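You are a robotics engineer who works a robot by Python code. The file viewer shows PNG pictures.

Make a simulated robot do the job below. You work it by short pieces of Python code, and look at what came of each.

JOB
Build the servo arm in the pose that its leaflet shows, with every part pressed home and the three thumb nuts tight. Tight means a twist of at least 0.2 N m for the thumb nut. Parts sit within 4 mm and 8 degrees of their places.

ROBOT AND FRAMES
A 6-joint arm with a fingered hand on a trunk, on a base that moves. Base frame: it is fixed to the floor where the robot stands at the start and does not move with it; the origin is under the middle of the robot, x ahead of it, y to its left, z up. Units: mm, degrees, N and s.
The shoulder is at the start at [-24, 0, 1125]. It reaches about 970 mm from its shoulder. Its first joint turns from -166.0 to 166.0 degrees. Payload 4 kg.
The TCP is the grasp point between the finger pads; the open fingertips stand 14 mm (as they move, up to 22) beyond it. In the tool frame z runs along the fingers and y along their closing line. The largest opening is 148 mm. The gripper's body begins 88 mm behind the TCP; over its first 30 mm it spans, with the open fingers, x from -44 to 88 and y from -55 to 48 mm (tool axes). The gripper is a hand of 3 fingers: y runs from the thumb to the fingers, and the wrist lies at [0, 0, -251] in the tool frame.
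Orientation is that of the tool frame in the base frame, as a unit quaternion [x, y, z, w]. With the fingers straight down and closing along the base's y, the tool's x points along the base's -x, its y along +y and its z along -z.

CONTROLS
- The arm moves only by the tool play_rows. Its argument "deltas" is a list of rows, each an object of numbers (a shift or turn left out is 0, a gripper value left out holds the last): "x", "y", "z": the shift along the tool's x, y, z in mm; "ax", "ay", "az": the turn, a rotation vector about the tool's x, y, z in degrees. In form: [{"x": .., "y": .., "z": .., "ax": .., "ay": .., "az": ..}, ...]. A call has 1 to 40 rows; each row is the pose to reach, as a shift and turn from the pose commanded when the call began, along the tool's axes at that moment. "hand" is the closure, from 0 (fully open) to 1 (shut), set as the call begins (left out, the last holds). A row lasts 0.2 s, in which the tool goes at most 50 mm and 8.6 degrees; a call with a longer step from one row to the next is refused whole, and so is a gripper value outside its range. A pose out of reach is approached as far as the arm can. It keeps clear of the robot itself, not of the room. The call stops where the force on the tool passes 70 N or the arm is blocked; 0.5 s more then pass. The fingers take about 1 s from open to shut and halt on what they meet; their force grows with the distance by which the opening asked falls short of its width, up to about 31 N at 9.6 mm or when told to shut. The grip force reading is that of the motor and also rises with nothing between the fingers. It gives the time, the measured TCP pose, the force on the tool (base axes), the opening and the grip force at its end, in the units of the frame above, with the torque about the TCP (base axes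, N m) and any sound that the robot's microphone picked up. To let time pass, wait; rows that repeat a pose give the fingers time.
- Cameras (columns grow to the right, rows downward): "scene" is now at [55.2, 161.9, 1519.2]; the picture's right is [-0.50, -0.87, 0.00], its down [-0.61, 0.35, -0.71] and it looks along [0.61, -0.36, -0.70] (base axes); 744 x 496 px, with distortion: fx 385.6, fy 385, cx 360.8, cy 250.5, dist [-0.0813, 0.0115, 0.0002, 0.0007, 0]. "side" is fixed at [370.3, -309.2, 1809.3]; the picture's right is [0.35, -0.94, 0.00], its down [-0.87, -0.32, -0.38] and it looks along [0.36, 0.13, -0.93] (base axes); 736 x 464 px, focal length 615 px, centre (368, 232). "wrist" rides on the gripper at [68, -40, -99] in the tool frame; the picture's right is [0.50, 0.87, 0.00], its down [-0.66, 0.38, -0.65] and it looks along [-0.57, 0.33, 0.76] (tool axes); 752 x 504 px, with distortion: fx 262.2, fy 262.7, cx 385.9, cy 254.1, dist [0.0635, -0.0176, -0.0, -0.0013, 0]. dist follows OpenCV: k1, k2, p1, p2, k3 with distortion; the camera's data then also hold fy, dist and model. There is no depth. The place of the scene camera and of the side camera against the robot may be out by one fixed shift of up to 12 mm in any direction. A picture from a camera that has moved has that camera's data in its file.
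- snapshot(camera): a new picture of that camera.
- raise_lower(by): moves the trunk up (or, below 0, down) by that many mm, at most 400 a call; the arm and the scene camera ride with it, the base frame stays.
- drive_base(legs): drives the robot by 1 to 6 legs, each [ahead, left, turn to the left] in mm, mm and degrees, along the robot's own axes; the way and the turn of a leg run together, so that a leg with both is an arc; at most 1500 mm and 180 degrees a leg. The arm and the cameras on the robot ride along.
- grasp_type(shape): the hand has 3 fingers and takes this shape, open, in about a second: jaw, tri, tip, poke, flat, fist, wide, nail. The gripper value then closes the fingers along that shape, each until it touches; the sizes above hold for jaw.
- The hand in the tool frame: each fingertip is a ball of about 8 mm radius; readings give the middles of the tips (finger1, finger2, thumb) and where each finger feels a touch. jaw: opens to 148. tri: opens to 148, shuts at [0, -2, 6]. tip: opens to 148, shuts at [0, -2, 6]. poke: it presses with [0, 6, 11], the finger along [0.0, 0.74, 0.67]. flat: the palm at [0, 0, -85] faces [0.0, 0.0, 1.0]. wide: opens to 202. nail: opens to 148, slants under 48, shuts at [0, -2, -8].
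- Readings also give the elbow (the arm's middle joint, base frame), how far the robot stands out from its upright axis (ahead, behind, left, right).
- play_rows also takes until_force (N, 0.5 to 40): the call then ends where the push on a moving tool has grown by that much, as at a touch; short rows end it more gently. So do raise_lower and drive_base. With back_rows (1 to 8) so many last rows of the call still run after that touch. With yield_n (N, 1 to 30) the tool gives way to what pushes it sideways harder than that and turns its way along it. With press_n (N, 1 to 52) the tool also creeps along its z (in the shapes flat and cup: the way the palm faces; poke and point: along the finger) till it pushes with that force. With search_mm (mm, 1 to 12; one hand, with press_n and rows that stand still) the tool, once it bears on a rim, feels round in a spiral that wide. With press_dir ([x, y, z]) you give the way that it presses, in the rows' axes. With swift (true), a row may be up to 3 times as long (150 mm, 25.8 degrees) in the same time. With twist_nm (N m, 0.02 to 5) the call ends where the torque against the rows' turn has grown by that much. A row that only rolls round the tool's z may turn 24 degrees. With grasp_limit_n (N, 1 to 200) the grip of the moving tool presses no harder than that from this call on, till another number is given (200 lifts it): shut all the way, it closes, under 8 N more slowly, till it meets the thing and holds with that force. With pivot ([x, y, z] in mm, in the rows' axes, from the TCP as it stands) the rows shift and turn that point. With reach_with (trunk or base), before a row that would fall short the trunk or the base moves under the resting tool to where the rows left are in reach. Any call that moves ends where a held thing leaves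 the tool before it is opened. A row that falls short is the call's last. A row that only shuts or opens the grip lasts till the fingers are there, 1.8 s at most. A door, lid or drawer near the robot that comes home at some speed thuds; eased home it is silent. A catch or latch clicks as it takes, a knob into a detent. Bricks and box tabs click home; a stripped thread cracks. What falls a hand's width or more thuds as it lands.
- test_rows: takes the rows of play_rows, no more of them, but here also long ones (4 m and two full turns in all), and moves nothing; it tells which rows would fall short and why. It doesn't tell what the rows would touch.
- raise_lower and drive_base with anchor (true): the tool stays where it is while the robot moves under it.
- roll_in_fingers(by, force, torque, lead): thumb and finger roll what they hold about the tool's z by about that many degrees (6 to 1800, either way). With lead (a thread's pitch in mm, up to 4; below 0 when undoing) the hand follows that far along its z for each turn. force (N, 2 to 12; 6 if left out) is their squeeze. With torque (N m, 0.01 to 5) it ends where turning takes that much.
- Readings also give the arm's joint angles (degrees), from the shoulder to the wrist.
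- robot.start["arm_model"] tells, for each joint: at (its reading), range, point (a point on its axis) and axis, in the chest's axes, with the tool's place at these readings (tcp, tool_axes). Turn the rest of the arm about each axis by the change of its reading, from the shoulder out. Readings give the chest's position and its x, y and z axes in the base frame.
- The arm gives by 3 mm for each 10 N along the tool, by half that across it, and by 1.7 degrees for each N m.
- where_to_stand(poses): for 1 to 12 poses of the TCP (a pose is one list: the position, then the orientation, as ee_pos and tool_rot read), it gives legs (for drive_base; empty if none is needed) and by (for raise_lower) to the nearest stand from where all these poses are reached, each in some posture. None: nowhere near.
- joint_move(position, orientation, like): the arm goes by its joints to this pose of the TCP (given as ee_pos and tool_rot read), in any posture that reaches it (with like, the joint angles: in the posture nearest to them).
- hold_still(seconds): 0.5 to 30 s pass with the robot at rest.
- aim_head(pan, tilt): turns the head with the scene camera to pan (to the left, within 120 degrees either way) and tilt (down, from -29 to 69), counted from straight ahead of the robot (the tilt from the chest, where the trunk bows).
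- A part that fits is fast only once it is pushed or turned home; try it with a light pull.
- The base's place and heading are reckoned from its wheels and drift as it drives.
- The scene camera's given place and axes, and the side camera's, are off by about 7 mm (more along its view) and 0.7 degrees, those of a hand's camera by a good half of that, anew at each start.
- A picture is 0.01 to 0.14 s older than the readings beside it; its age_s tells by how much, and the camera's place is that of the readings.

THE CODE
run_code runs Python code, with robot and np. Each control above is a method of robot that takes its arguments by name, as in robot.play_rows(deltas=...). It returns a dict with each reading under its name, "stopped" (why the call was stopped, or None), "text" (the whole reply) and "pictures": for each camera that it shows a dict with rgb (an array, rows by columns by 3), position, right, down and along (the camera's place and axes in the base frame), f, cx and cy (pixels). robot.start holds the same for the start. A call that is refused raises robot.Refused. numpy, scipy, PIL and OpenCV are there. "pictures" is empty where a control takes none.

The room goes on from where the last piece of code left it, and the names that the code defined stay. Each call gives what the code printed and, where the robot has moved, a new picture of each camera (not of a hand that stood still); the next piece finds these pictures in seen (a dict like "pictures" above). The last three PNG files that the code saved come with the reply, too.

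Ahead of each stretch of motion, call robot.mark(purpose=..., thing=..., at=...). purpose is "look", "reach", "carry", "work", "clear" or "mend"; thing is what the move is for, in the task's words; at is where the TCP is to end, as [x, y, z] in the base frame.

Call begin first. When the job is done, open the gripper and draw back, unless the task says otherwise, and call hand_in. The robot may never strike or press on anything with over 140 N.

Request:
begin()

```text
The code runs in /workdir/runs/start0.
time_s: 0.0
ee_pos: [311.4, -291.3, 1024.7]
tool_rot: [0.0, 1.0, 0.0, -0.001]
wrist_force: [-0.1, -0.6, -0.4]
torque: [-0.03, 0.04, 0.0]
opening: 147.8
grip_force: 0.1
shape: jaw
fingertips: [[70.8, 40.7, 5.5], [-70.7, 40.2, 6.7], [0.4, -81.4, 6.2]]
joint angles: [42.9, 12.7, 0.0, 111.4, 6.7, 50.5, -136.9]
elbow: [107.4, -81.8, 1466.9]
trunk travel left (down, up): [-275.0, 42.0]
robot x, y, heading: [2.8, -2.4, -0.1]
stands out: [394.0, 278.0, 361.0, 381.0]
chest position: [-53.6, -0.1, 1129.1]
chest axes: [[0.9912, 0.0, -0.1322], [0.0, 1.0, 0.0], [0.1322, 0.0, 0.9912]]
head pan, tilt: [-30.1, 44.8]
at 0 s; pictures: scene, wrist, side
```

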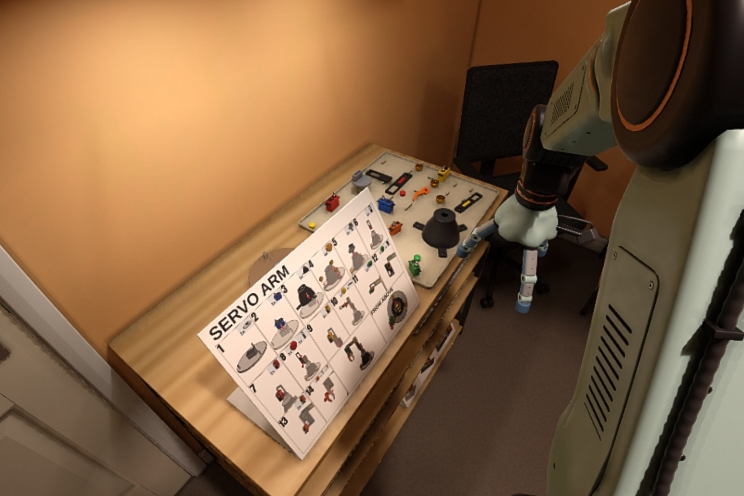

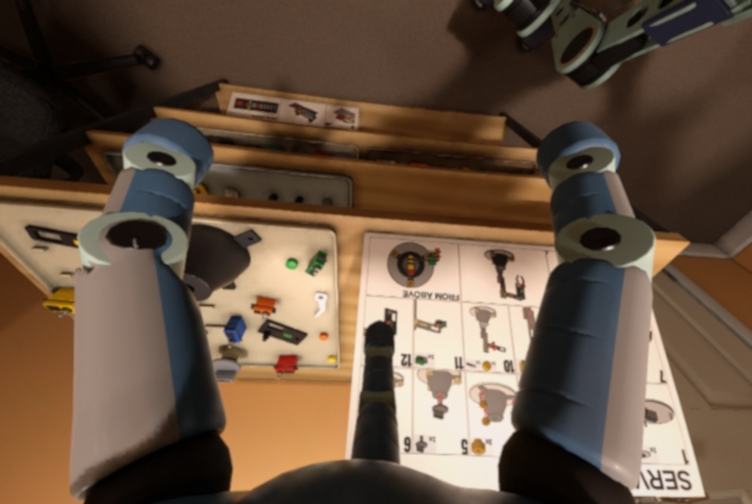

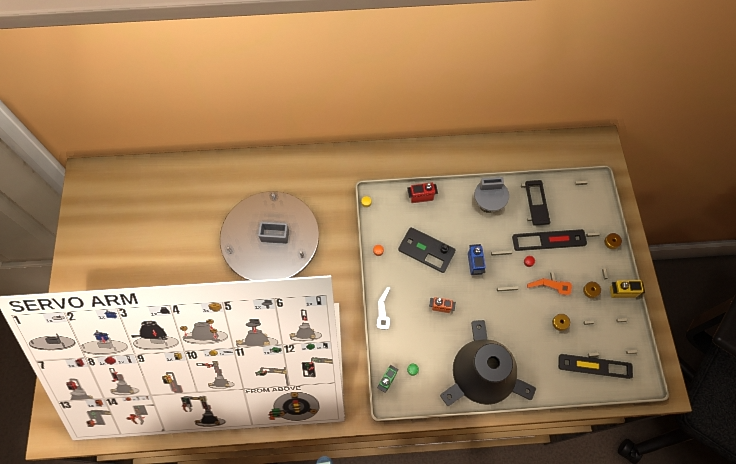

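```python
import numpy as np, cv2, os
from PIL import Image
print(robot.start.keys())
for k,v in robot.start.items():
    if k not in ('pictures','text'): print(k, v)
for k,p in robot.start['pictures'].items():
    print(k, {a:(b if a!='rgb' else b.shape) for a,b in p.items()})
def up(rgb, box, s, name):
    x0,y0,x1,y1=box
    im=Image.fromarray(rgb[y0:y1,x0:x1]).resize((int((x1-x0)*s),int((y1-y0)*s)),Image.LANCZOS)
    im.save(name)
P=robot.start['pictures']
up(P['side']['rgb'],(0,270,360,450),4,'a.png')
up(P['side']['rgb'],(350,160,680,430),4,'b.png')
up(P['scene']['rgb'],(190,180,430,470),4,'c.png')
print(os.getcwd())
```

```text
dict_keys(['stopped', 'text', 'time_s', 'ee_pos', 'tool_rot', 'wrist_force', 'torque', 'opening', 'grip_force', 'shape', 'fingertips', 'joint angles', 'elbow', 'trunk travel left (down, up)', 'robot x, y, heading', 'stands out', 'chest position', 'chest axes', 'head pan, tilt', 'pictures', 'arm_model'])
stopped None
time_s 0.0
ee_pos [311.4, -291.3, 1024.7]
tool_rot [0.0, 1.0, 0.0, -0.001]
wrist_force [-0.1, -0.6, -0.4]
torque [-0.03, 0.04, 0.0]
opening 147.8
grip_force 0.1
shape jaw
fingertips [[70.8, 40.7, 5.5], [-70.7, 40.2, 6.7], [0.4, -81.4, 6.2]]
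joint angles [42.9, 12.7, 0.0, 111.4, 6.7, 50.5, -136.9]
elbow [107.4, -81.8, 1466.9]
trunk travel left (down, up) [-275.0, 42.0]
robot x, y, heading [2.8, -2.4, -0.1]
stands out [394.0, 278.0, 361.0, 381.0]
chest position [-53.6, -0.1, 1129.1]
chest axes [[0.9912, 0.0, -0.1322], [0.0, 1.0, 0.0], [0.1322, 0.0, 0.9912]]
head pan, tilt [-30.1, 44.8]
arm_model {'at': [42.9, 12.71, 0.0, 111.43, 6.71, 50.47, -136.94], 'range': [[-164.0, 164.0], [-84.0, 118.0], [0.0, 0.0], [2.0, 147.0], [-164.0, 164.0], [-115.0, 115.0], [-172.0, 172.0]], 'point': [[30.0, 0.0, -167.5], [30.0, 0.0, 0.0], [48.1, -16.8, 109.6], [117.5, -81.3, 356.9], [200.2, -158.1, 326.3], [342.7, -290.6, 194.4], [351.9, -290.6, 125.0]], 'axis': [[0.0, 0.0, -1.0], [0.6808, 0.7325, 0.0], [0.0, 0.0, 0.0], [0.6808, 0.7325, 0.0], [0.6063, -0.5635, -0.5612], [0.7241, 0.6829, 0.0967], [0.1324, 0.0, -0.9912]], 'slides': [False, False, False, False, False, False, False], 'tcp': [375.8, -290.6, -54.1], 'tool_axes': [[-0.9912, -0.0001, -0.1324], [-0.0001, 1.0, 0.0], [0.1324, 0.0, -0.9912]]}
scene {'position': array([  55.2,  161.9, 1519.2]), 'right': array([-0.5017, -0.8651,  0.    ]), 'down': array([-0.6093,  0.3534, -0.7098]), 'along': array([ 0.6141, -0.3561, -0.7044]), 'f': 385.6, 'cx': 360.8, 'cy': 250.5, 'fy': 385.0, 'dist': array([-0.0813,  0.0115,  0.0002,  0.0007,  0.    ]), 'model': 'radial', 'age_s': 0.023, 'rgb': (496, 744, 3)}
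wrist {'position': array([ 243.2, -329.7, 1125.6]), 'right': array([-0.5009,  0.8656, -0.0011]), 'down': array([0.6548, 0.3796, 0.6536]), 'along': array([ 0.5661,  0.3267, -0.7568]), 'f': 262.2, 'cx': 385.9, 'cy': 254.1, 'fy': 262.7, 'dist': array([ 0.0635, -0.0176, -0.    , -0.0013,  0.    ]), 'model': 'radial', 'age_s': 0.032, 'rgb': (504, 752, 3)}
side {'position': array([ 370.3, -309.2, 1809.3]), 'right': array([ 0.3498, -0.9368,  0.    ]), 'down': array([-0.8669, -0.3237, -0.379 ]), 'along': array([ 0.3551,  0.1326, -0.9254]), 'f': 614.6, 'cx': 368.0, 'cy': 232.0, 'age_s': 0.044, 'rgb': (464, 736, 3)}
/workdir/runs/start0
at 0 s; pictures: a.png, b.png, c.png
```

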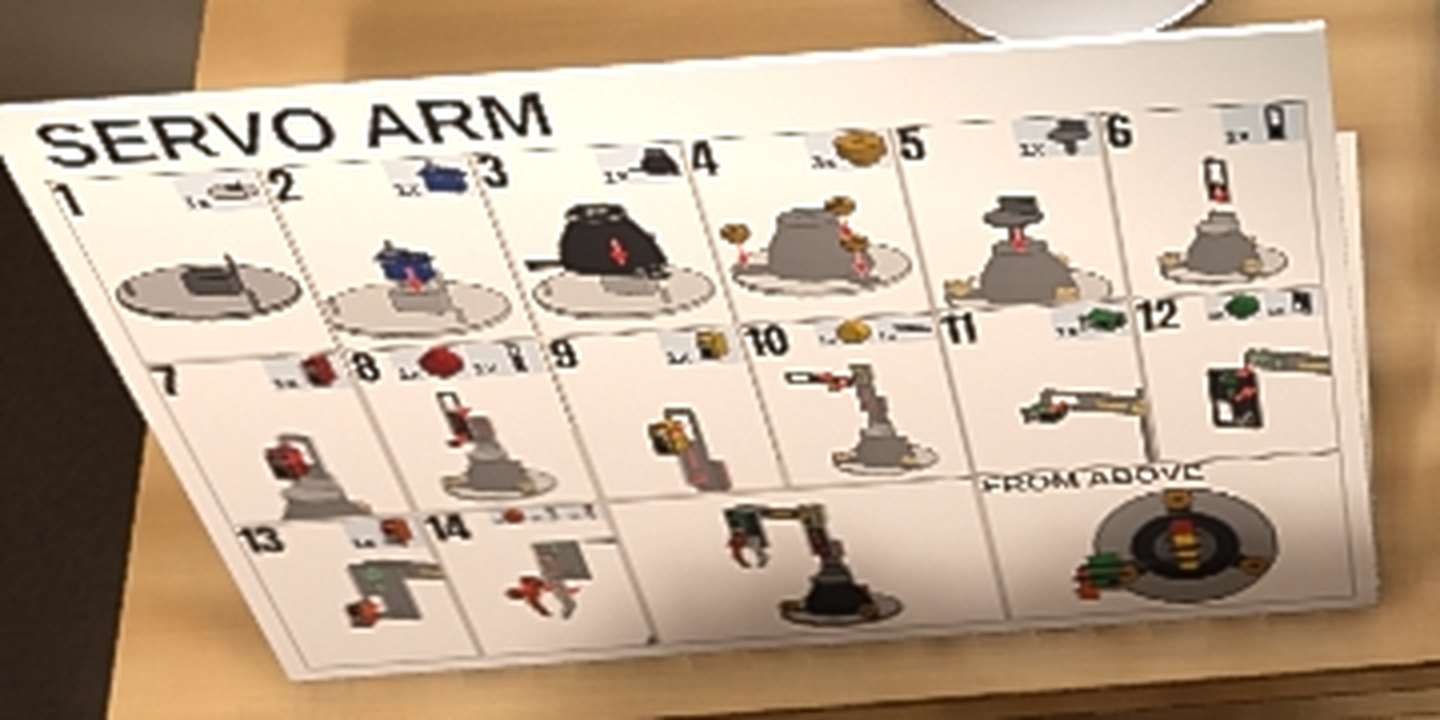

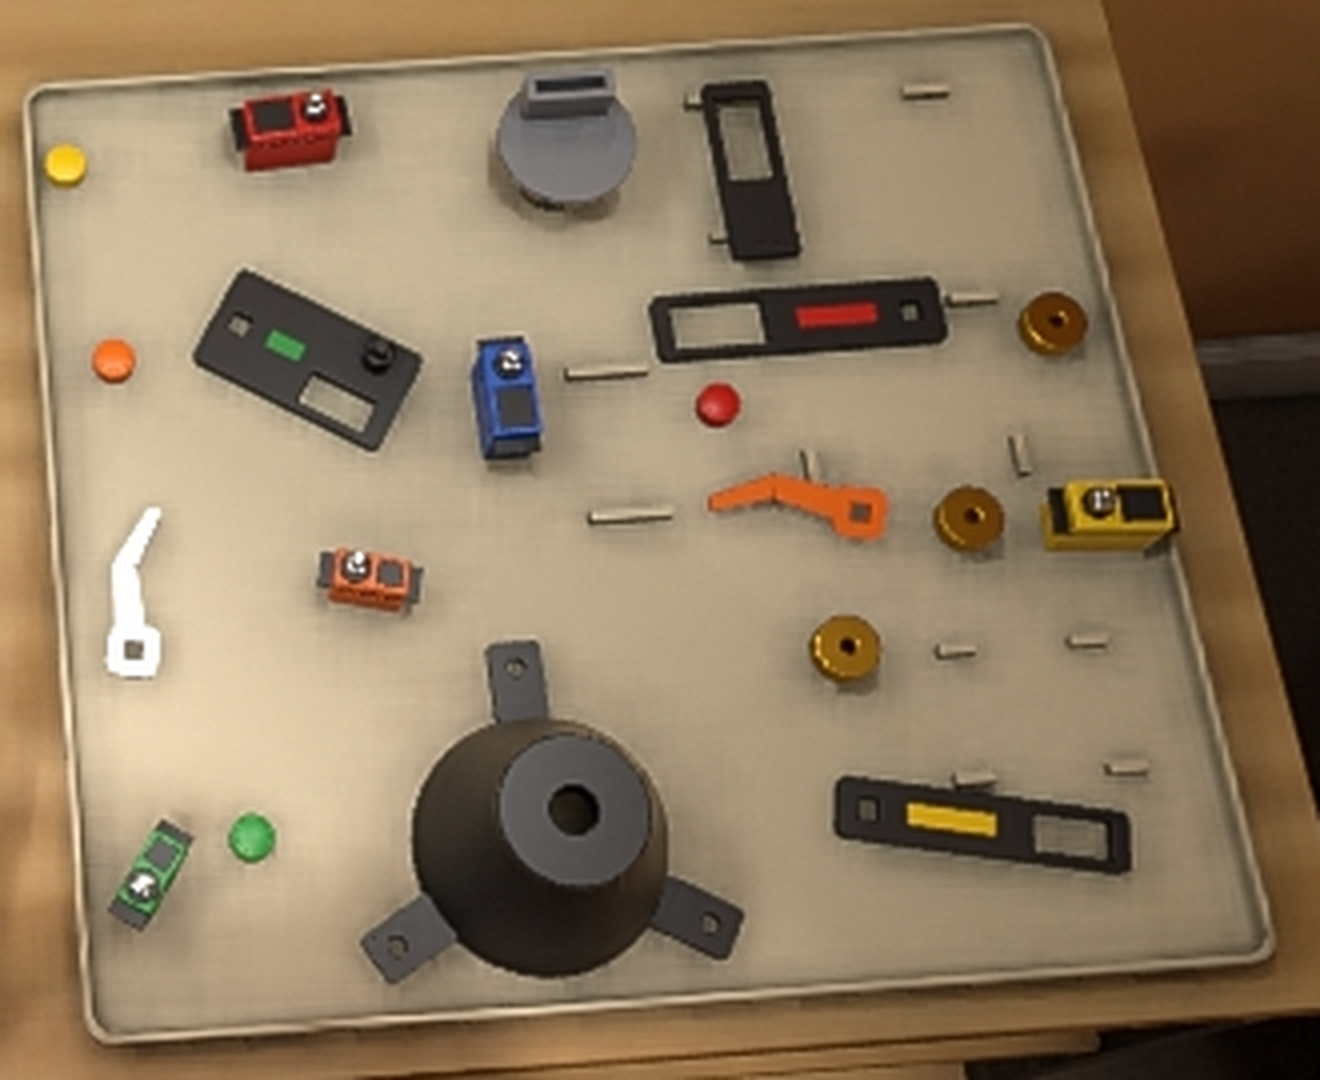

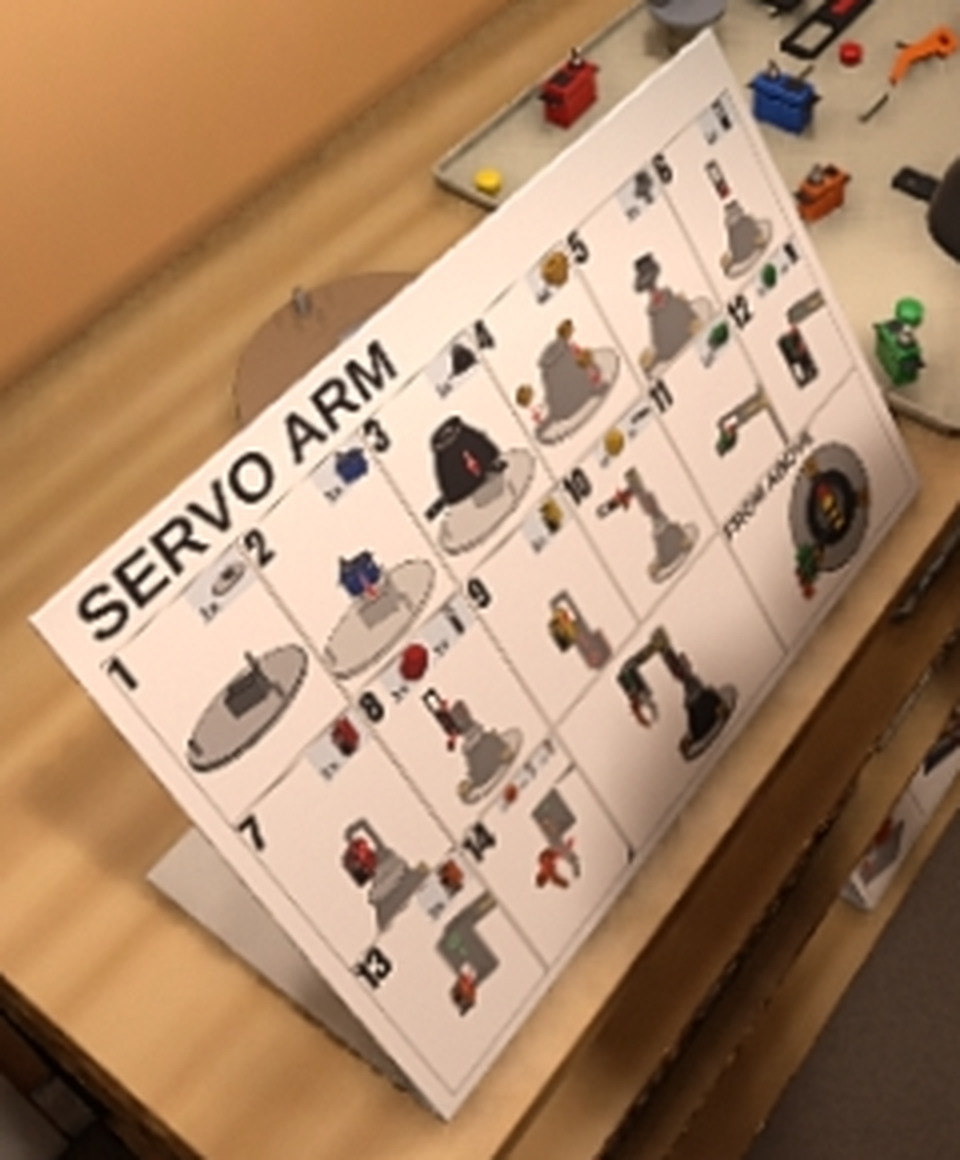

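```python
from scipy.spatial.transform import Rotation as Rot
def Kd(p):
    K=np.array([[p['f'],0,p['cx']],[0,p.get('fy',p['f']),p['cy']],[0,0,1.]])
    return K, np.array(p.get('dist',np.zeros(5)),float)
def camR(p):
    R=np.array([p['right'],p['down'],p['along']],float).T
    u,s,vt=np.linalg.svd(R); return u@vt
def ray(p,uv):
    K,d=Kd(p)
    n=cv2.undistortPointsIter(np.array(uv,float).reshape(-1,1,2),K,d,None,None,(3,50,1e-9)).reshape(-1,2)
    v=np.c_[n,np.ones(len(n))]@camR(p).T
    v/=np.linalg.norm(v,axis=1)[:,None]
    return v if np.ndim(uv)>1 else v[0]
def proj(p,X):
    K,d=Kd(p)
    Xc=(np.array(X,float).reshape(-1,3)-p['position'])@camR(p)
    uv=cv2.projectPoints(Xc,np.zeros(3),np.zeros(3),K,d)[0].reshape(-1,2)
    return uv if np.ndim(X)>1 else uv[0]
def onz(p,uv,z):
    v=ray(p,uv); o=np.array(p['position'],float)
    if v.ndim==1: return o+v*(z-o[2])/v[2]
    return o+v*((z-o[2])/v[:,2])[:,None]
def tri(obs):
    A=np.zeros((3,3));b=np.zeros(3)
    for p,uv in obs:
        v=ray(p,uv);M=np.eye(3)-np.outer(v,v);A+=M;b+=M@p['position']
    X=np.linalg.solve(A,b)
    return X,[np.round(proj(p,X)-uv,1) for p,uv in obs]
np.set_printoptions(precision=2,suppress=True,linewidth=150)
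from PIL import ImageDraw
def up(rgb, box, s, name, grid=None, gamma=1.0, pts=None):
    x0,y0,x1,y1=[int(round(b)) for b in box]
    x0=max(x0,0);y0=max(y0,0);x1=min(x1,rgb.shape[1]);y1=min(y1,rgb.shape[0])
    a=rgb[y0:y1,x0:x1]
    if gamma!=1: a=(255*(a/255.)**gamma).astype(np.uint8)
    im=Image.fromarray(a).resize((int((x1-x0)*s),int((y1-y0)*s)),Image.BICUBIC)
    d=ImageDraw.Draw(im)
    if grid:
        for x in range((x0//grid+1)*grid,x1,grid):
            X=(x-x0+.5)*s; d.line([(X,0),(X,8)],fill=(0,255,255)); d.text((X+2,8),str(x),fill=(0,255,255))
            for y in range((y0//grid+1)*grid,y1,grid):
                Y=(y-y0+.5)*s; d.line([(X-2,Y),(X+2,Y)],fill=(0,255,255)); d.line([(X,Y-2),(X,Y+2)],fill=(0,255,255))
        for y in range((y0//grid+1)*grid,y1,grid):
            Y=(y-y0+.5)*s; d.line([(0,Y),(8,Y)],fill=(0,255,255)); d.text((10,Y-5),str(y),fill=(0,255,255))
    if pts is not None:
        for u,v in pts:
            X=(u-x0+.5)*s;Y=(v-y0+.5)*s
            d.line([(X-5,Y),(X+5,Y)],fill=(255,0,255)); d.line([(X,Y-5),(X,Y+5)],fill=(255,0,255))
    if name: im.save(name)
    return im
up(P['scene']['rgb'],(290,140,520,300),6,'a.png',grid=20)
up(P['wrist']['rgb'],(180,200,560,500),4,'b.png',grid=20)
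up(P['side']['rgb'],(210,180,330,290),9,'c.png',grid=10)
```

```text
at 0 s; pictures: a.png, b.png, c.png
```

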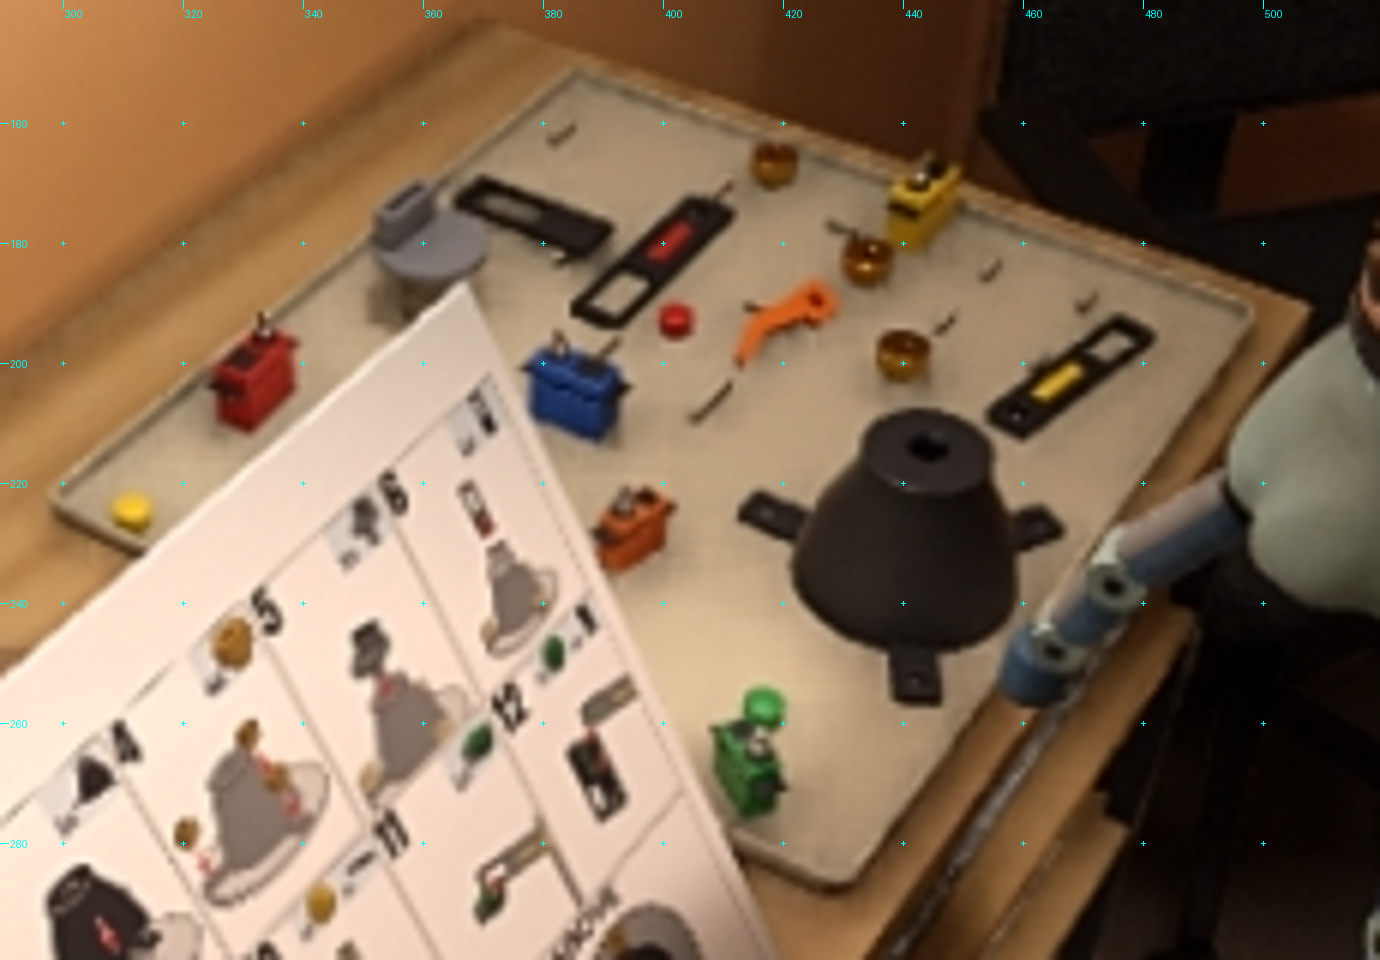

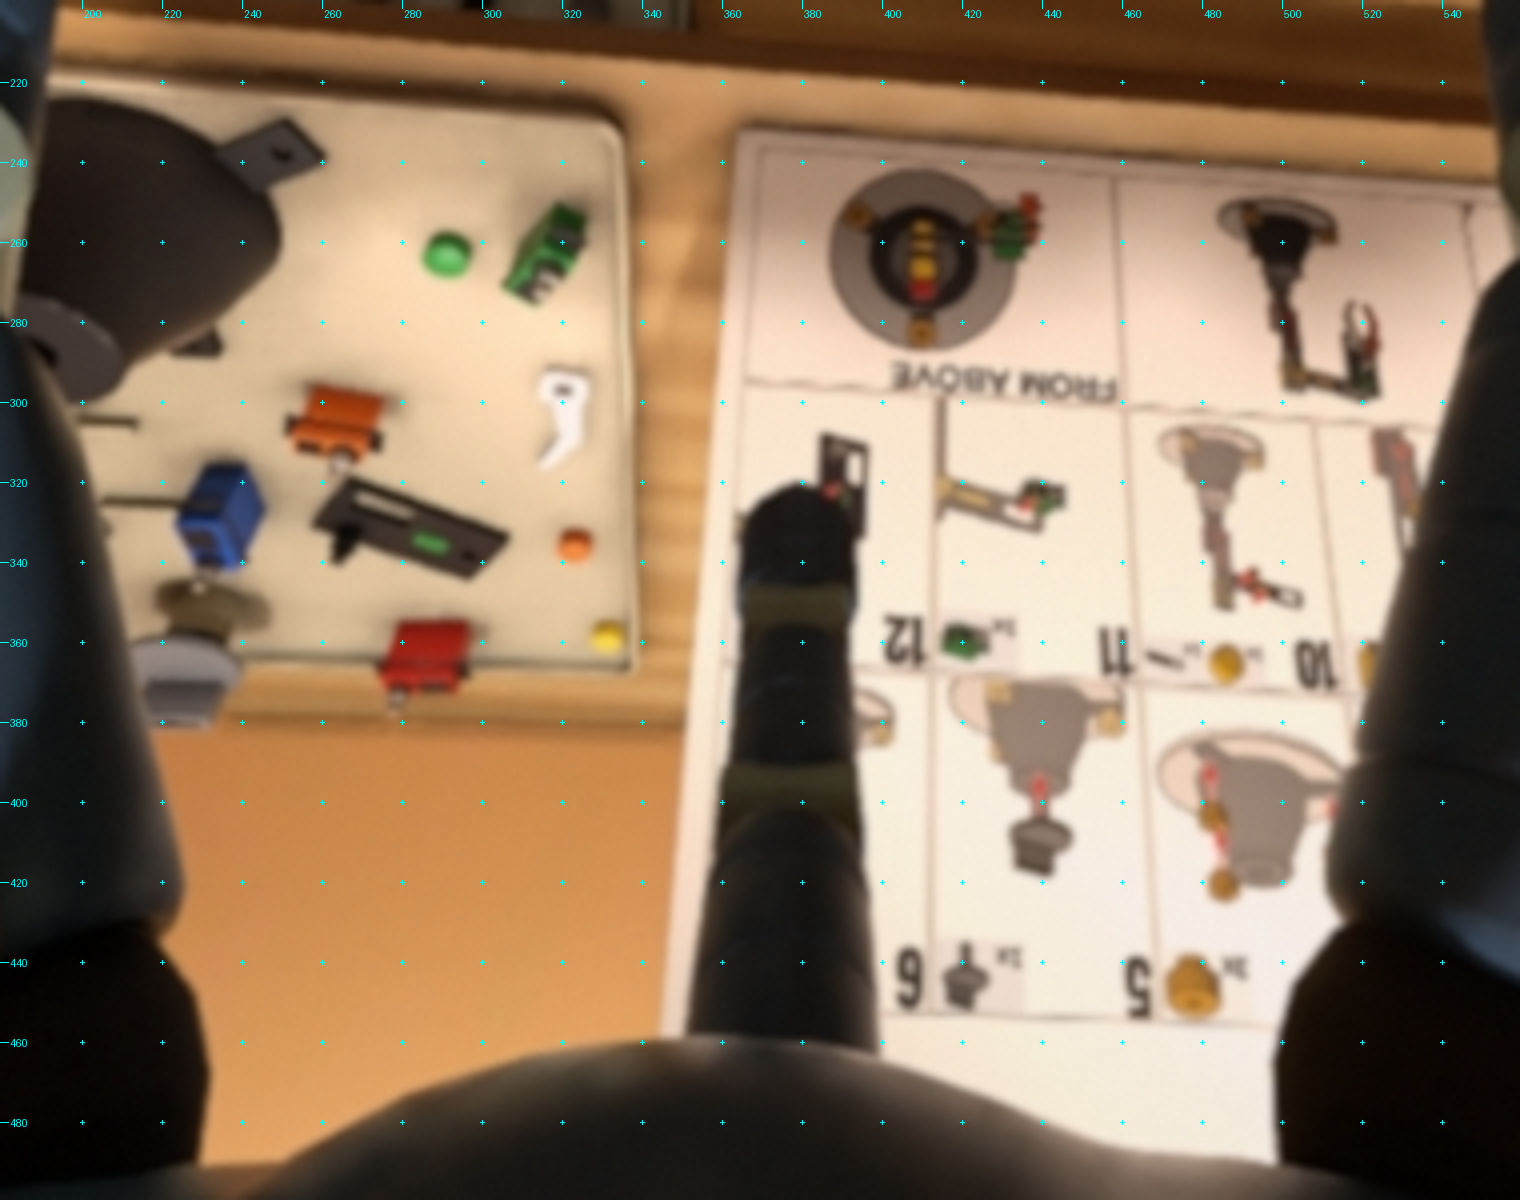

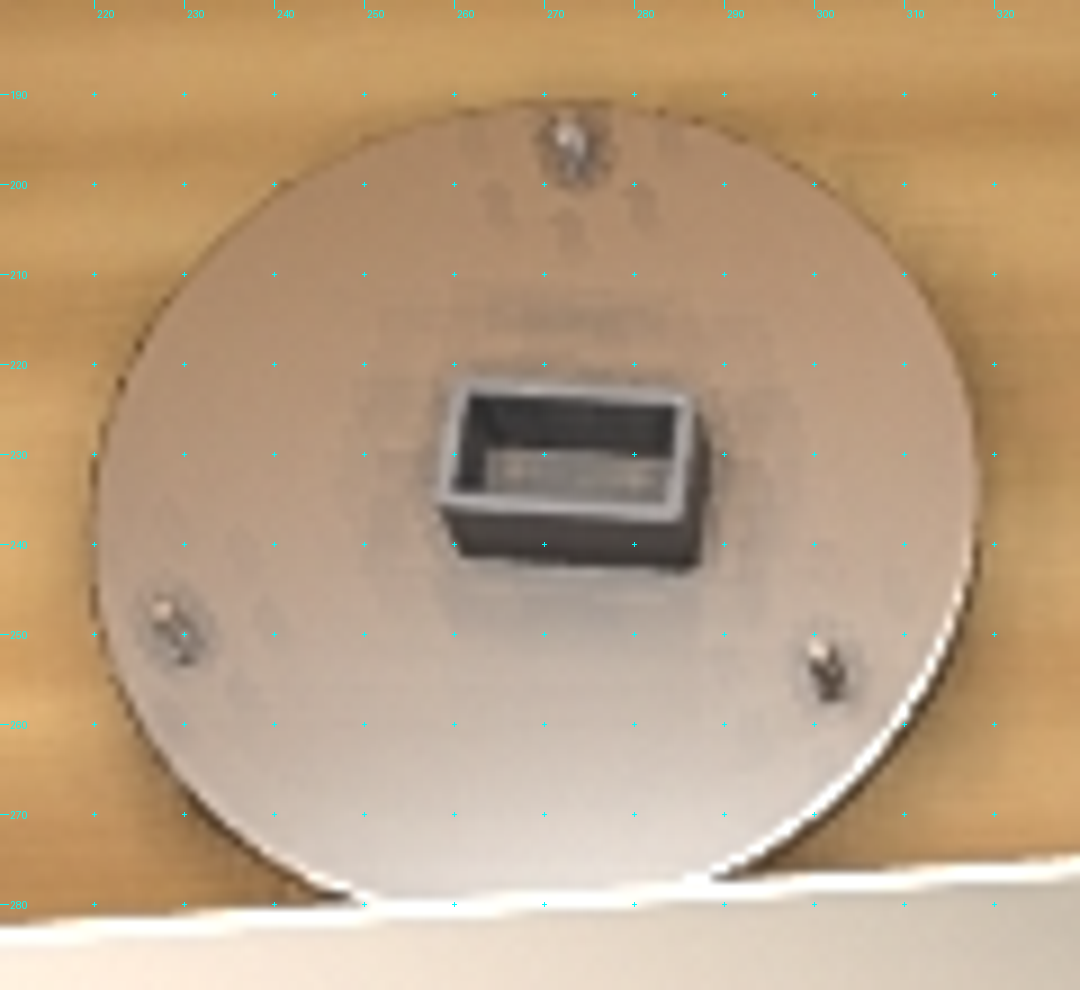

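```python
S,C,W=P['side'],P['scene'],P['wrist']
L={'ycap':[(S,(365.8,200.6)),(C,(311.5,224.3)),(W,(331.3,358.8))],
'gcap':[(S,(412.6,369)),(C,(416.7,256.8)),(W,(291,263.3))],
'rcap':[(S,(529,260.6)),(C,(402,192.5))],
'ocap':[(S,(378,249.5)),(W,(323,336))],
'conetop':[(S,(493,362)),(C,(444,214))],
'conefoot1':[(S,(449,395.8)),(C,(442,252.7)),(W,(250,238))],
'bluesh':[(S,(477,249.5)),(C,(382.8,196)),(W,(229.3,346))],
'redsh':[(S,(428.3,185)),(C,(333.3,192.7)),(W,(279,375))],
'leafTR':[(S,(330.5,274.7)),(C,(367,186.7))],
'leafBR':[(S,(343.5,420)),(C,(419.5,302.5)),(W,(364,232))],
'leafBL':[(S,(72.5,439.5)),(C,(302,459.5))],
'stud0':[(S,(272.8,194.3)),(C,(264.5,252.5))],
'tablecorner':[(S,(691,411)),(C,(507.5,190.5))],
'tablecorner2':[(S,(617,123)),(C,(372,143))],
}
for k,o in L.items():
    X,r=tri(o); print(k,X,r)
print(onz(C,(198.5,334.5),1030))
```

```text
ycap [ 820.32 -136.88  812.  ] [array([-0. , -6.4]), array([4.4, 1.2]), array([ 3. , -0.4])]
gcap [ 565.09 -312.56  817.18] [array([-0.2, -7.3]), array([5.1, 1.6]), array([3.2, 0.7])]
rcap [ 808.82 -434.92  817.4 ] [array([-3.3, -7.4]), array([4.3, 1.6])]
ocap [ 724.5  -197.81  824.27] [array([1.4, 0.2]), array([1.2, 0.2])]
conetop [ 602.92 -417.2   887.77] [array([-3.2, -8.2]), array([4.7, 1.5])]
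conefoot1 [ 545.26 -378.88  816.87] [array([-1. , -7.5]), array([5.1, 1.2]), array([3.1, 0.5])]
bluesh [ 780.82 -347.45  857.4 ] [array([-1. , -7.1]), array([5. , 0.9]), array([ 4. , -0.6])]
redsh [ 869.45 -233.95  851.65] [array([-0.7, -6.9]), array([4.6, 1.7]), array([2.7, 0. ])]
leafTR [ 590.28 -172.25 1067.64] [array([-2.8, -6.5]), array([4.2, 1.8])]
leafBR [ 454.2  -237.98  807.18] [array([ 0.7, -7.4]), array([4.3, 0.2]), array([ 4.4, -1.6])]
leafBL [275.4  142.45 816.42] [array([-1.3, -4.3]), array([3.7, 1.6])]
stud0 [762.17  22.38 829.86] [array([-2.7, -5.1]), array([3.7, 1.7])]
tablecorner [ 658.38 -735.9   813.85] [array([ -4.9, -10.1]), array([5.2, 1.1])]
tablecorner2 [1144.28 -526.98  798.93] [array([-1.9, -4.2]), array([2.2, 1. ])]
[ 448.91  215.08 1030.  ]
at 0 s; pictures: none, as the robot has not moved
```

```python
for n,uv in dict(FL=(26,459),FR=(691,411),BR=(617,123),BL=(67,156),trayFL=(374,420),trayFR=(668,399),trayBR=(610,166),trayBL=(356,182),plate=(269,236)).items():
    print(n,onz(S,uv,805))
for n,uv in dict(FR=(507.5,190.5),BR=(372,143),BL=(107,345),f1=(330,470),f2=(440,290)).items(): print('C',n,onz(C,uv,805))
for n,uv in dict(FL=(690,240),f=(360,211),f2=(0,178)).items(): print('W',n,onz(W,uv,805))
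for z in (0,100,200,300):
    print(z,[onz(W,uv,z) for uv in [(590,85),(520,45),(480,0),(750,20)]])
up(W['rgb'],(376,0,752,252),4,'a.png',grid=20,gamma=0.6)
up(C['rgb'],(280,150,744,496),3,'b.png',grid=20,gamma=0.6)
up(W['rgb'],(0,0,560,260),2.6,'c.png',grid=20,gamma=0.6)
```

```text
FL [219.69 194.5  805.  ]
FR [ 648.03 -749.43  805.  ]
BR [1131.63 -531.02  805.  ]
BL [702.92 412.63 805.  ]
trayFL [ 460.29 -285.64  805.  ]
trayFR [ 653.77 -712.19  805.  ]
trayBR [1035.43 -537.97  805.  ]
trayBL [ 840.45 -110.24  805.  ]
plate [687.54  -4.63 805.  ]
C FR [ 678.58 -736.92  805.  ]
C BR [1145.4  -518.04  805.  ]
C BL [702.27 426.73 805.  ]
C f1 [245.45 112.27 805.  ]
C f2 [ 466.61 -295.6   805.  ]
W FL [234.24 183.1  805.  ]
W f [ 431.87 -263.14  805.  ]
W f2 [ 614.35 -664.88  805.  ]
0 [array([ 36.83, 387.24,   0.  ]), array([80.06, 84.38,  0.  ]), array([  67.22, -103.72,    0.  ]), array([-320.67,  659.1 ,    0.  ])]
100 [array([ 55.16, 323.54, 100.  ]), array([ 94.56,  47.59, 100.  ]), array([  82.86, -123.8 ,  100.  ]), array([-270.58,  571.26,  100.  ])]
200 [array([ 73.5 , 259.85, 200.  ]), array([109.05,  10.8 , 200.  ]), array([  98.49, -143.88,  200.  ]), array([-220.48,  483.41,  200.  ])]
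300 [array([ 91.83, 196.16, 300.  ]), array([123.54, -25.99, 300.  ]), array([ 114.13, -163.95,  300.  ]), array([-170.39,  395.56,  300.  ])]
at 0 s; pictures: a.png, b.png, c.png
```

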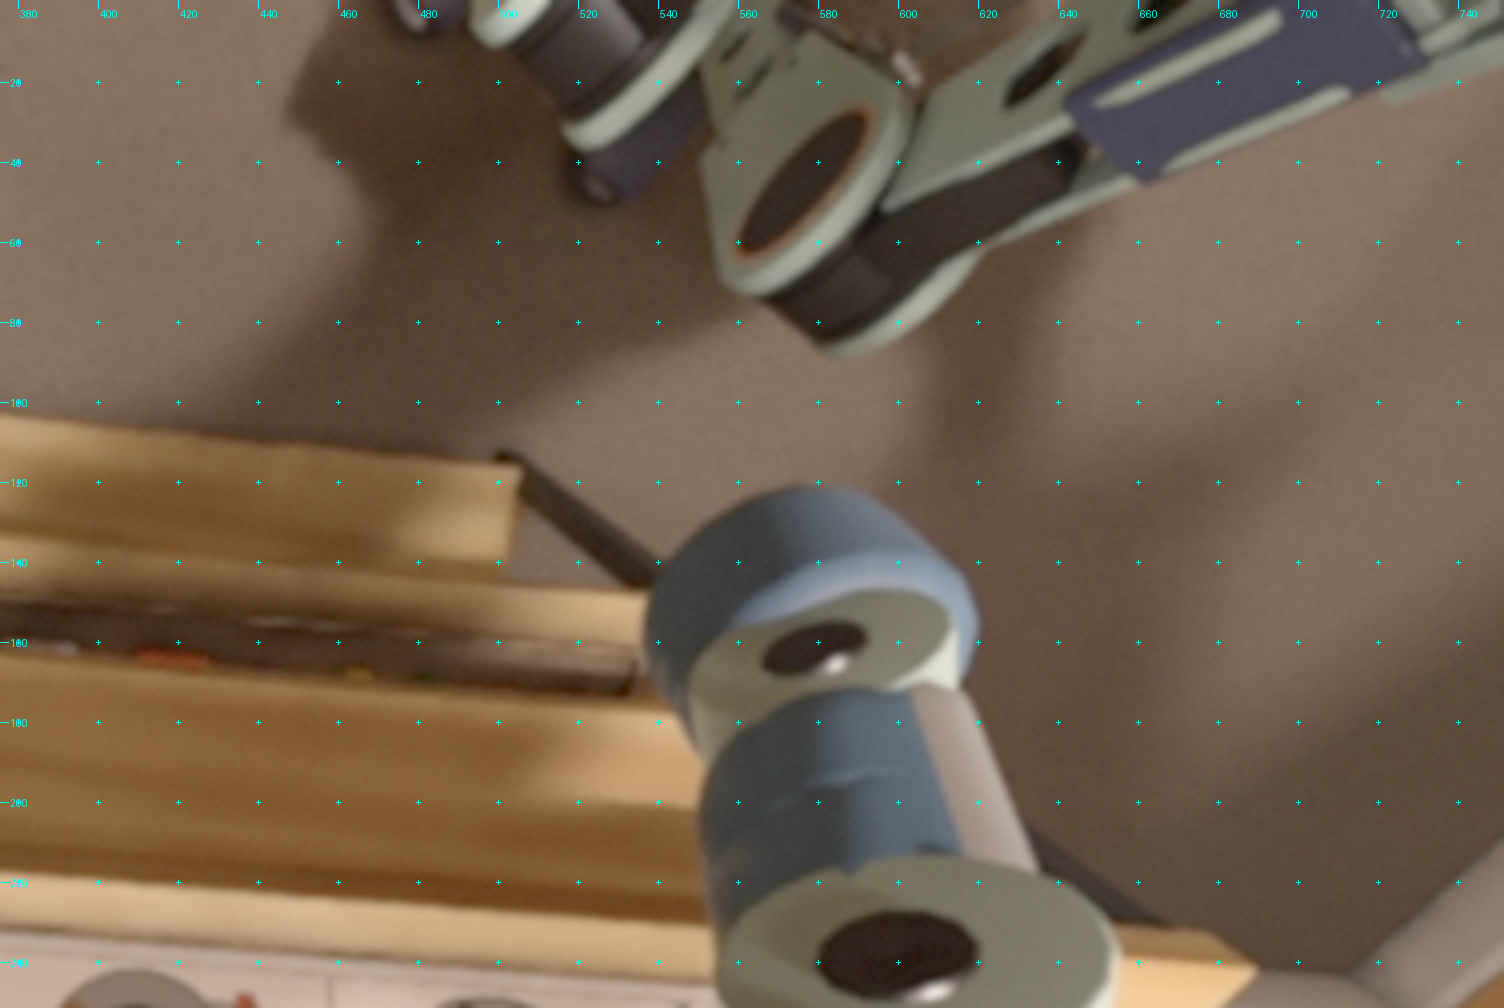

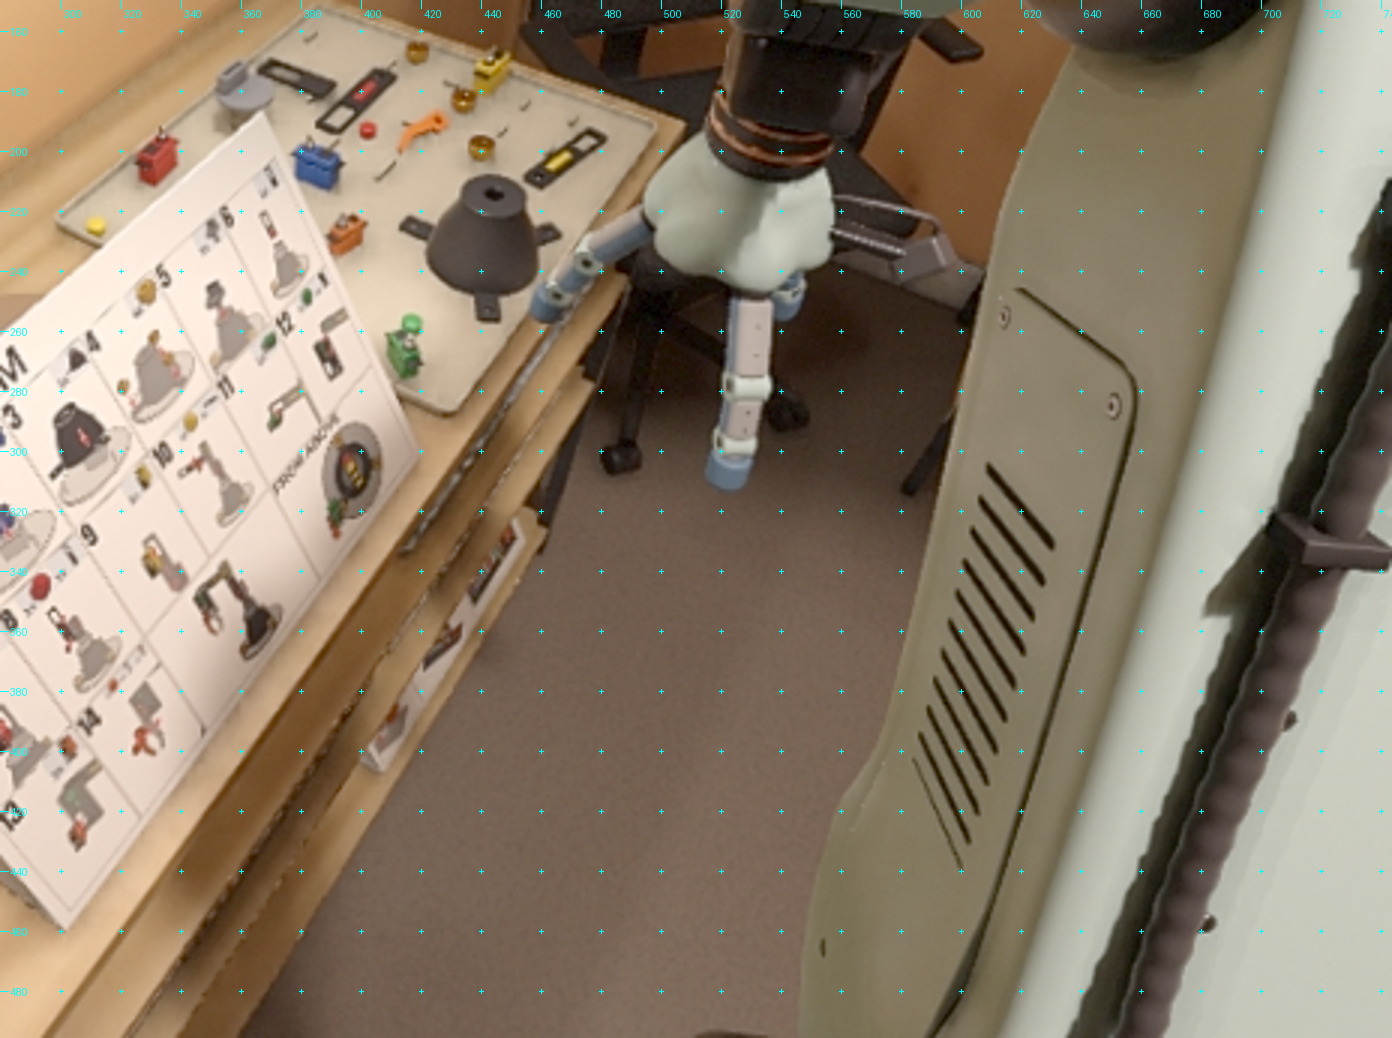

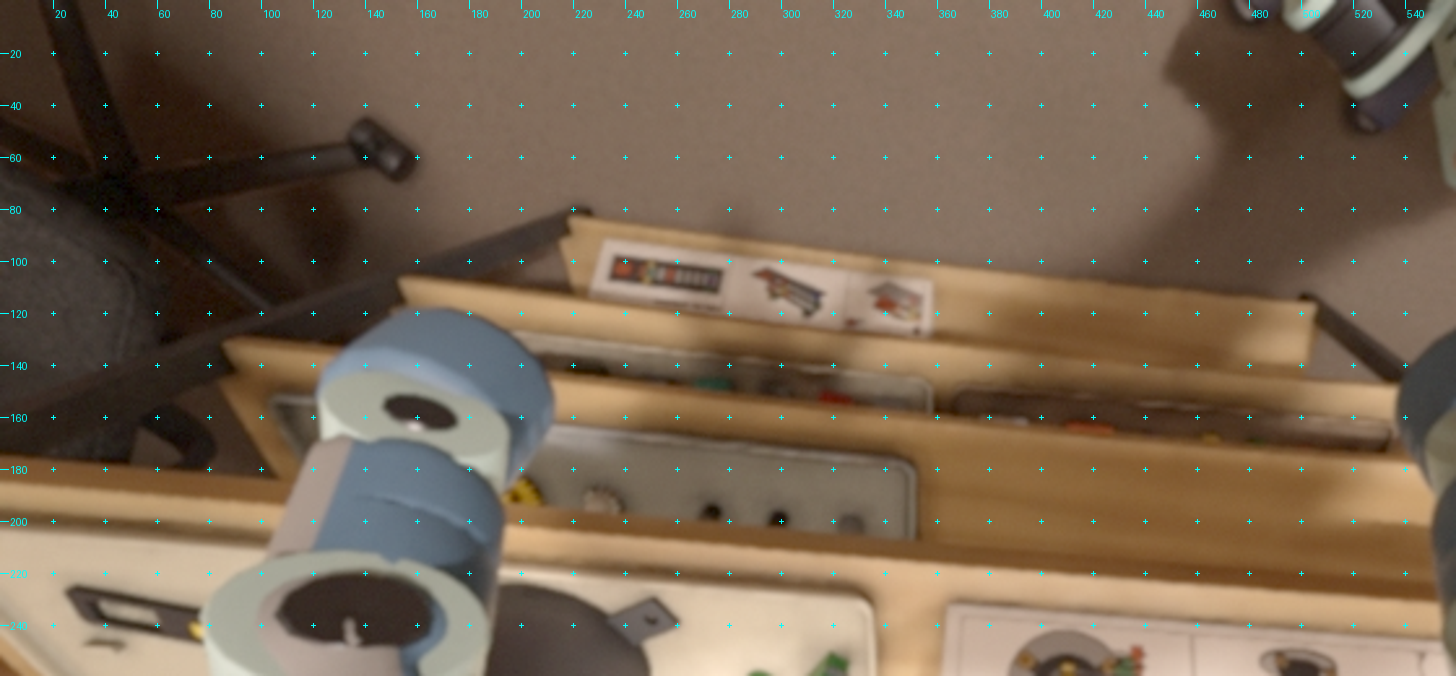

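```python
import pickle, time
from scipy.optimize import least_squares
from scipy.spatial.transform import Slerp
AM=robot.start['arm_model']
JI=[0,1,3,4,5,6]
def fk_chest(q):
    T=np.eye(4); pts=[]
    for i in range(7):
        p=np.array(AM['point'][i]); pts.append(T[:3,:3]@p+T[:3,3])
        if i==2: continue
        a=np.array(AM['axis'][i]);a=a/np.linalg.norm(a)
        R=Rot.from_rotvec(a*np.radians(q[i]-AM['at'][i])).as_matrix()
        M=np.eye(4);M[:3,:3]=R;M[:3,3]=p-R@p; T=T@M
    return T[:3,:3]@np.array(AM['tcp'])+T[:3,3], T[:3,:3]@np.array(AM['tool_axes']).T, np.array(pts)
def chest(r): return np.array(r['chest position'],float), np.array(r['chest axes'],float).T
def fk(q,ch):
    p,R,pts=fk_chest(q); return ch[0]+ch[1]@p, ch[1]@R, ch[0]+pts@ch[1].T
RNG=np.array(AM['range'])
def ik(p,R,q0,ch):
    def f(x):
        q=np.zeros(7);q[JI]=x
        a,B,_=fk(q,ch)
        return np.r_[a-p,200*Rot.from_matrix(B@R.T).as_rotvec()]
    x0=np.clip(np.array(q0,float)[JI],RNG[JI,0]+1e-3,RNG[JI,1]-1e-3)
    s=least_squares(f,x0,bounds=(RNG[JI,0],RNG[JI,1]))
    q=np.zeros(7);q[JI]=s.x
    return q,np.linalg.norm(s.fun)
last=robot.start
LOG=[]   # all replies with pictures
def pose(r=None):
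    r=r or last
    return np.array(r['ee_pos'],float), Rot.from_quat(r['tool_rot']).as_matrix()
def keep(r,tag=''):
    global last
    last=r; r['tag']=tag; LOG.append(r); return r
keep(robot.start,'start')
U=np.array([0.422,-0.907,0]);U/=np.linalg.norm(U);Z=np.array([0,0,1.]);V=np.cross(Z,U)
TB=np.array([U,V,Z]).T
def T2B(x): return np.array(x,float)@TB.T
def B2T(x): return np.array(x,float)@TB
def rows_for(way,p0=None,R0=None,vmax=40,wmax=7.5,ease=True):
    """way: list of (p,R); a smooth timed path through them, as rows from (p0,R0)"""
    if p0 is None: p0,R0=pose()
    ps=[p0]+[np.array(w[0],float) for w in way]; Rs=[R0]+[w[1] for w in way]
    seg=[max(np.linalg.norm(ps[i+1]-ps[i])/vmax,np.degrees(Rot.from_matrix(Rs[i].T@Rs[i+1]).magnitude())/wmax,1e-3) for i in range(len(way))]
    t=np.r_[0,np.cumsum(seg)]; T=t[-1]
    sl=Slerp(t,Rot.from_matrix(np.array(Rs)))
    if ease and T>1.5:
        n=int(np.ceil(T+1.0)); w=np.ones(n); w[0]=0.6; w[-1]=0.4
    else:
        n=max(1,int(np.ceil(T))); w=np.ones(n)
    s=np.minimum(np.cumsum(w)/w.sum()*T,T)
    out=[];ab=[]
    for si in s:
        p=np.array([np.interp(si,t,[q[k] for q in ps]) for k in range(3)]); R=sl(si).as_matrix()
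        d=R0.T@(p-p0); a=np.degrees(Rot.from_matrix(R0.T@R).as_rotvec())
        out.append(dict(zip(('x','y','z','ax','ay','az'),[float(round(v,3)) for v in np.r_[d,a]]))); ab.append((p,R))
    return out,ab
def brief(r):
    p,R=pose(r)
    print('t',r['time_s'],'stop:',r['stopped'],'| pos',p,'T',B2T(p),'F',r['wrist_force'],'M',r['torque'],'open',r['opening'],'grip',r['grip_force'],'q',r['joint angles'])
def toolR(zdir,camdir):
    """tool z along zdir; the side on which the hand camera sits points toward camdir"""
    z=np.array(zdir,float);z/=np.linalg.norm(z)
    c=np.array(camdir,float);c-=z*(c@z);c/=np.linalg.norm(c)
    d=np.cross(z,c)
    a=np.radians(-30)
    x=c*np.cos(a)-d*np.sin(a); y=np.cross(z,x)
    return np.array([x,y,z]).T
print(fk(last['joint angles'],chest(last))[0])
BLp,BRp,TRp=np.array([275.4,142.45,812]),np.array([454.2,-238,807.2]),np.array([590.3,-172.3,1067.6])
print(B2T(BLp),B2T(BRp),B2T(TRp))
eu=(BRp-BLp);eu[2]=0;eu/=np.linalg.norm(eu); ev=TRp-BRp;ev-=eu*(ev@eu);print(np.linalg.norm(ev));ev/=np.linalg.norm(ev); en=np.cross(eu,ev); print(eu,ev,en)
TIPS=np.array([[71,41,6],[-71,41,6],[0,-82,6.]]); CAM=np.array([68,-40,-99.])
def readpose(a,b,tilt,yaw,clear=32):
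    zd=T2B([-np.sin(np.radians(tilt))*np.sin(np.radians(yaw)),np.sin(np.radians(tilt))*np.cos(np.radians(yaw)),-np.cos(np.radians(tilt))])
    R=toolR(zd,-ev)
    # aim: picture row ~110 hits (a,b)
    al=R@np.array([-0.57,0.33,0.76]);dn=R@np.array([-0.66,0.38,-0.65]); d=al-0.55*dn; d/=np.linalg.norm(d)
    X=BLp+a*eu+b*ev
    for s in np.arange(100,400,2.):
        p=X-s*d-R@CAM
        if (((p+TIPS@R.T)-BLp)@en).min()-8>clear: break
    return p,R,s
q=last['joint angles']
for a,b in [(330,60),(330,190),(210,190),(90,190),(90,70),(210,60)]:
  for tilt,yaw in [(50,0),(50,20),(40,20),(55,35)]:
    p,R,s=readpose(a,b,tilt,yaw)
    q1,e=ik(p,R,q,chest(last)); print(a,b,tilt,yaw,'s',s,B2T(p),'wrist',B2T(p-251*R[:,2]),q1.round(0),round(e,1))
```

```text
[ 311.82 -290.78 1026.02]
[-12.98 309.79 812.  ] [407.39 311.41 807.2 ] [ 405.23  462.52 1067.6 ]
301.07372577488223
[ 0.43 -0.91  0.  ] [0.45 0.21 0.86] [-0.78 -0.37  0.5 ]
330 60 50 0 s 172.0 [316.37 315.7  941.15] wrist [ 316.37  123.43 1102.49] [  36.   21.    0.  122.   68.   40. -172.] 68.8
330 60 50 20 s 176.0 [333.37 315.92 942.59] wrist [ 399.13  135.24 1103.93] [  40.   30.    0.  109.   58.   57. -172.] 53.6
330 60 40 20 s 200.0 [334.53 311.21 961.25] wrist [ 389.71  159.6  1153.53] [  39.   25.    0.  113.   55.   51. -172.] 25.7
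330 60 55 35 s 194.0 [356.19 303.68 945.95] wrist [ 474.12  135.26 1089.92] [  44.   40.    0.   95.   52.   75. -172.] 49.4
330 190 50 0 s 172.0 [ 316.12  380.95 1053.59] wrist [ 316.12  188.68 1214.93] [  32.   11.    0.  121.   74.   42. -172.] 24.8
330 190 50 20 s 176.0 [ 333.11  381.17 1055.03] wrist [ 398.88  200.49 1216.37] [  37.   20.    0.  108.   65.   61. -172.] 12.0
330 190 40 20 s 200.0 [ 334.27  376.47 1073.69] wrist [ 389.46  224.86 1265.96] [  35.   16.    0.  107.   55.   57. -163.] 0.0
330 190 55 35 s 194.0 [ 355.93  368.93 1058.39] wrist [ 473.87  200.51 1202.35] [  41.   30.    0.   94.   59.   78. -172.] 9.3
210 190 50 0 s 172.0 [ 196.12  380.49 1053.59] wrist [ 196.12  188.21 1214.93] [  18.   -2.    0.  136.   82.   31. -172.] 29.2
210 190 50 20 s 176.0 [ 213.11  380.71 1055.03] wrist [ 278.88  200.02 1216.37] [  27.    7.    0.  126.   70.   51. -172.] 20.1
210 190 40 20 s 200.0 [ 214.28  376.   1073.69] wrist [ 269.46  224.39 1265.96] [  25.    3.    0.  125.   61.   47. -164.] 0.0
210 190 55 35 s 194.0 [ 235.93  368.47 1058.39] wrist [ 353.87  200.04 1202.35] [  33.   17.    0.  115.   62.   68. -172.] 23.1
90 190 50 0 s 172.0 [  76.12  380.03 1053.59] wrist [  76.12  187.75 1214.93] [  -3.  -12.    0.  146.   96.   17. -172.] 30.8
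90 190 50 20 s 176.0 [  93.12  380.24 1055.03] wrist [ 158.88  199.56 1216.37] [  11.   -4.    0.  141.   80.   39. -172.] 21.0
90 190 40 20 s 200.0 [  94.28  375.54 1073.69] wrist [ 149.46  223.93 1265.96] [   9.   -8.    0.  139.   68.   35. -159.] 0.0
90 190 55 35 s 194.0 [ 115.94  368.   1058.39] wrist [ 233.87  199.58 1202.35] [  21.    4.    0.  132.   69.   57. -172.] 27.4
90 70 50 0 s 172.0 [ 76.35 319.8  949.8 ] wrist [  76.35  127.52 1111.14] [   3.    0.    0.  147.   88.   20. -172.] 82.5
90 70 50 20 s 176.0 [ 93.35 320.01 951.24] wrist [ 159.11  139.33 1112.58] [  13.    4.    0.  144.   75.   35. -172.] 69.7
90 70 40 20 s 200.0 [ 94.51 315.31 969.9 ] wrist [ 149.69  163.7  1162.17] [  12.    0.    0.  146.   75.   31. -172.] 34.0
90 70 55 35 s 194.0 [116.17 307.77 954.6 ] wrist [ 234.1   139.35 1098.57] [  23.   13.    0.  135.   63.   51. -172.] 74.1
210 60 50 0 s 172.0 [196.37 315.24 941.15] wrist [ 196.37  122.96 1102.49] [  22.    8.    0.  139.   76.   30. -172.] 79.2
210 60 50 20 s 176.0 [213.37 315.45 942.59] wrist [ 279.13  134.77 1103.93] [  30.   17.    0.  128.   63.   46. -172.] 67.3
210 60 40 20 s 200.0 [214.53 310.75 961.25] wrist [ 269.71  159.14 1153.53] [  29.   12.    0.  132.   62.   42. -172.] 35.2
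210 60 55 35 s 194.0 [236.19 303.22 945.95] wrist [ 354.12  134.79 1089.92] [  36.   26.    0.  117.   55.   63. -172.] 67.8
at 0 s; pictures: none, as the robot has not moved
```

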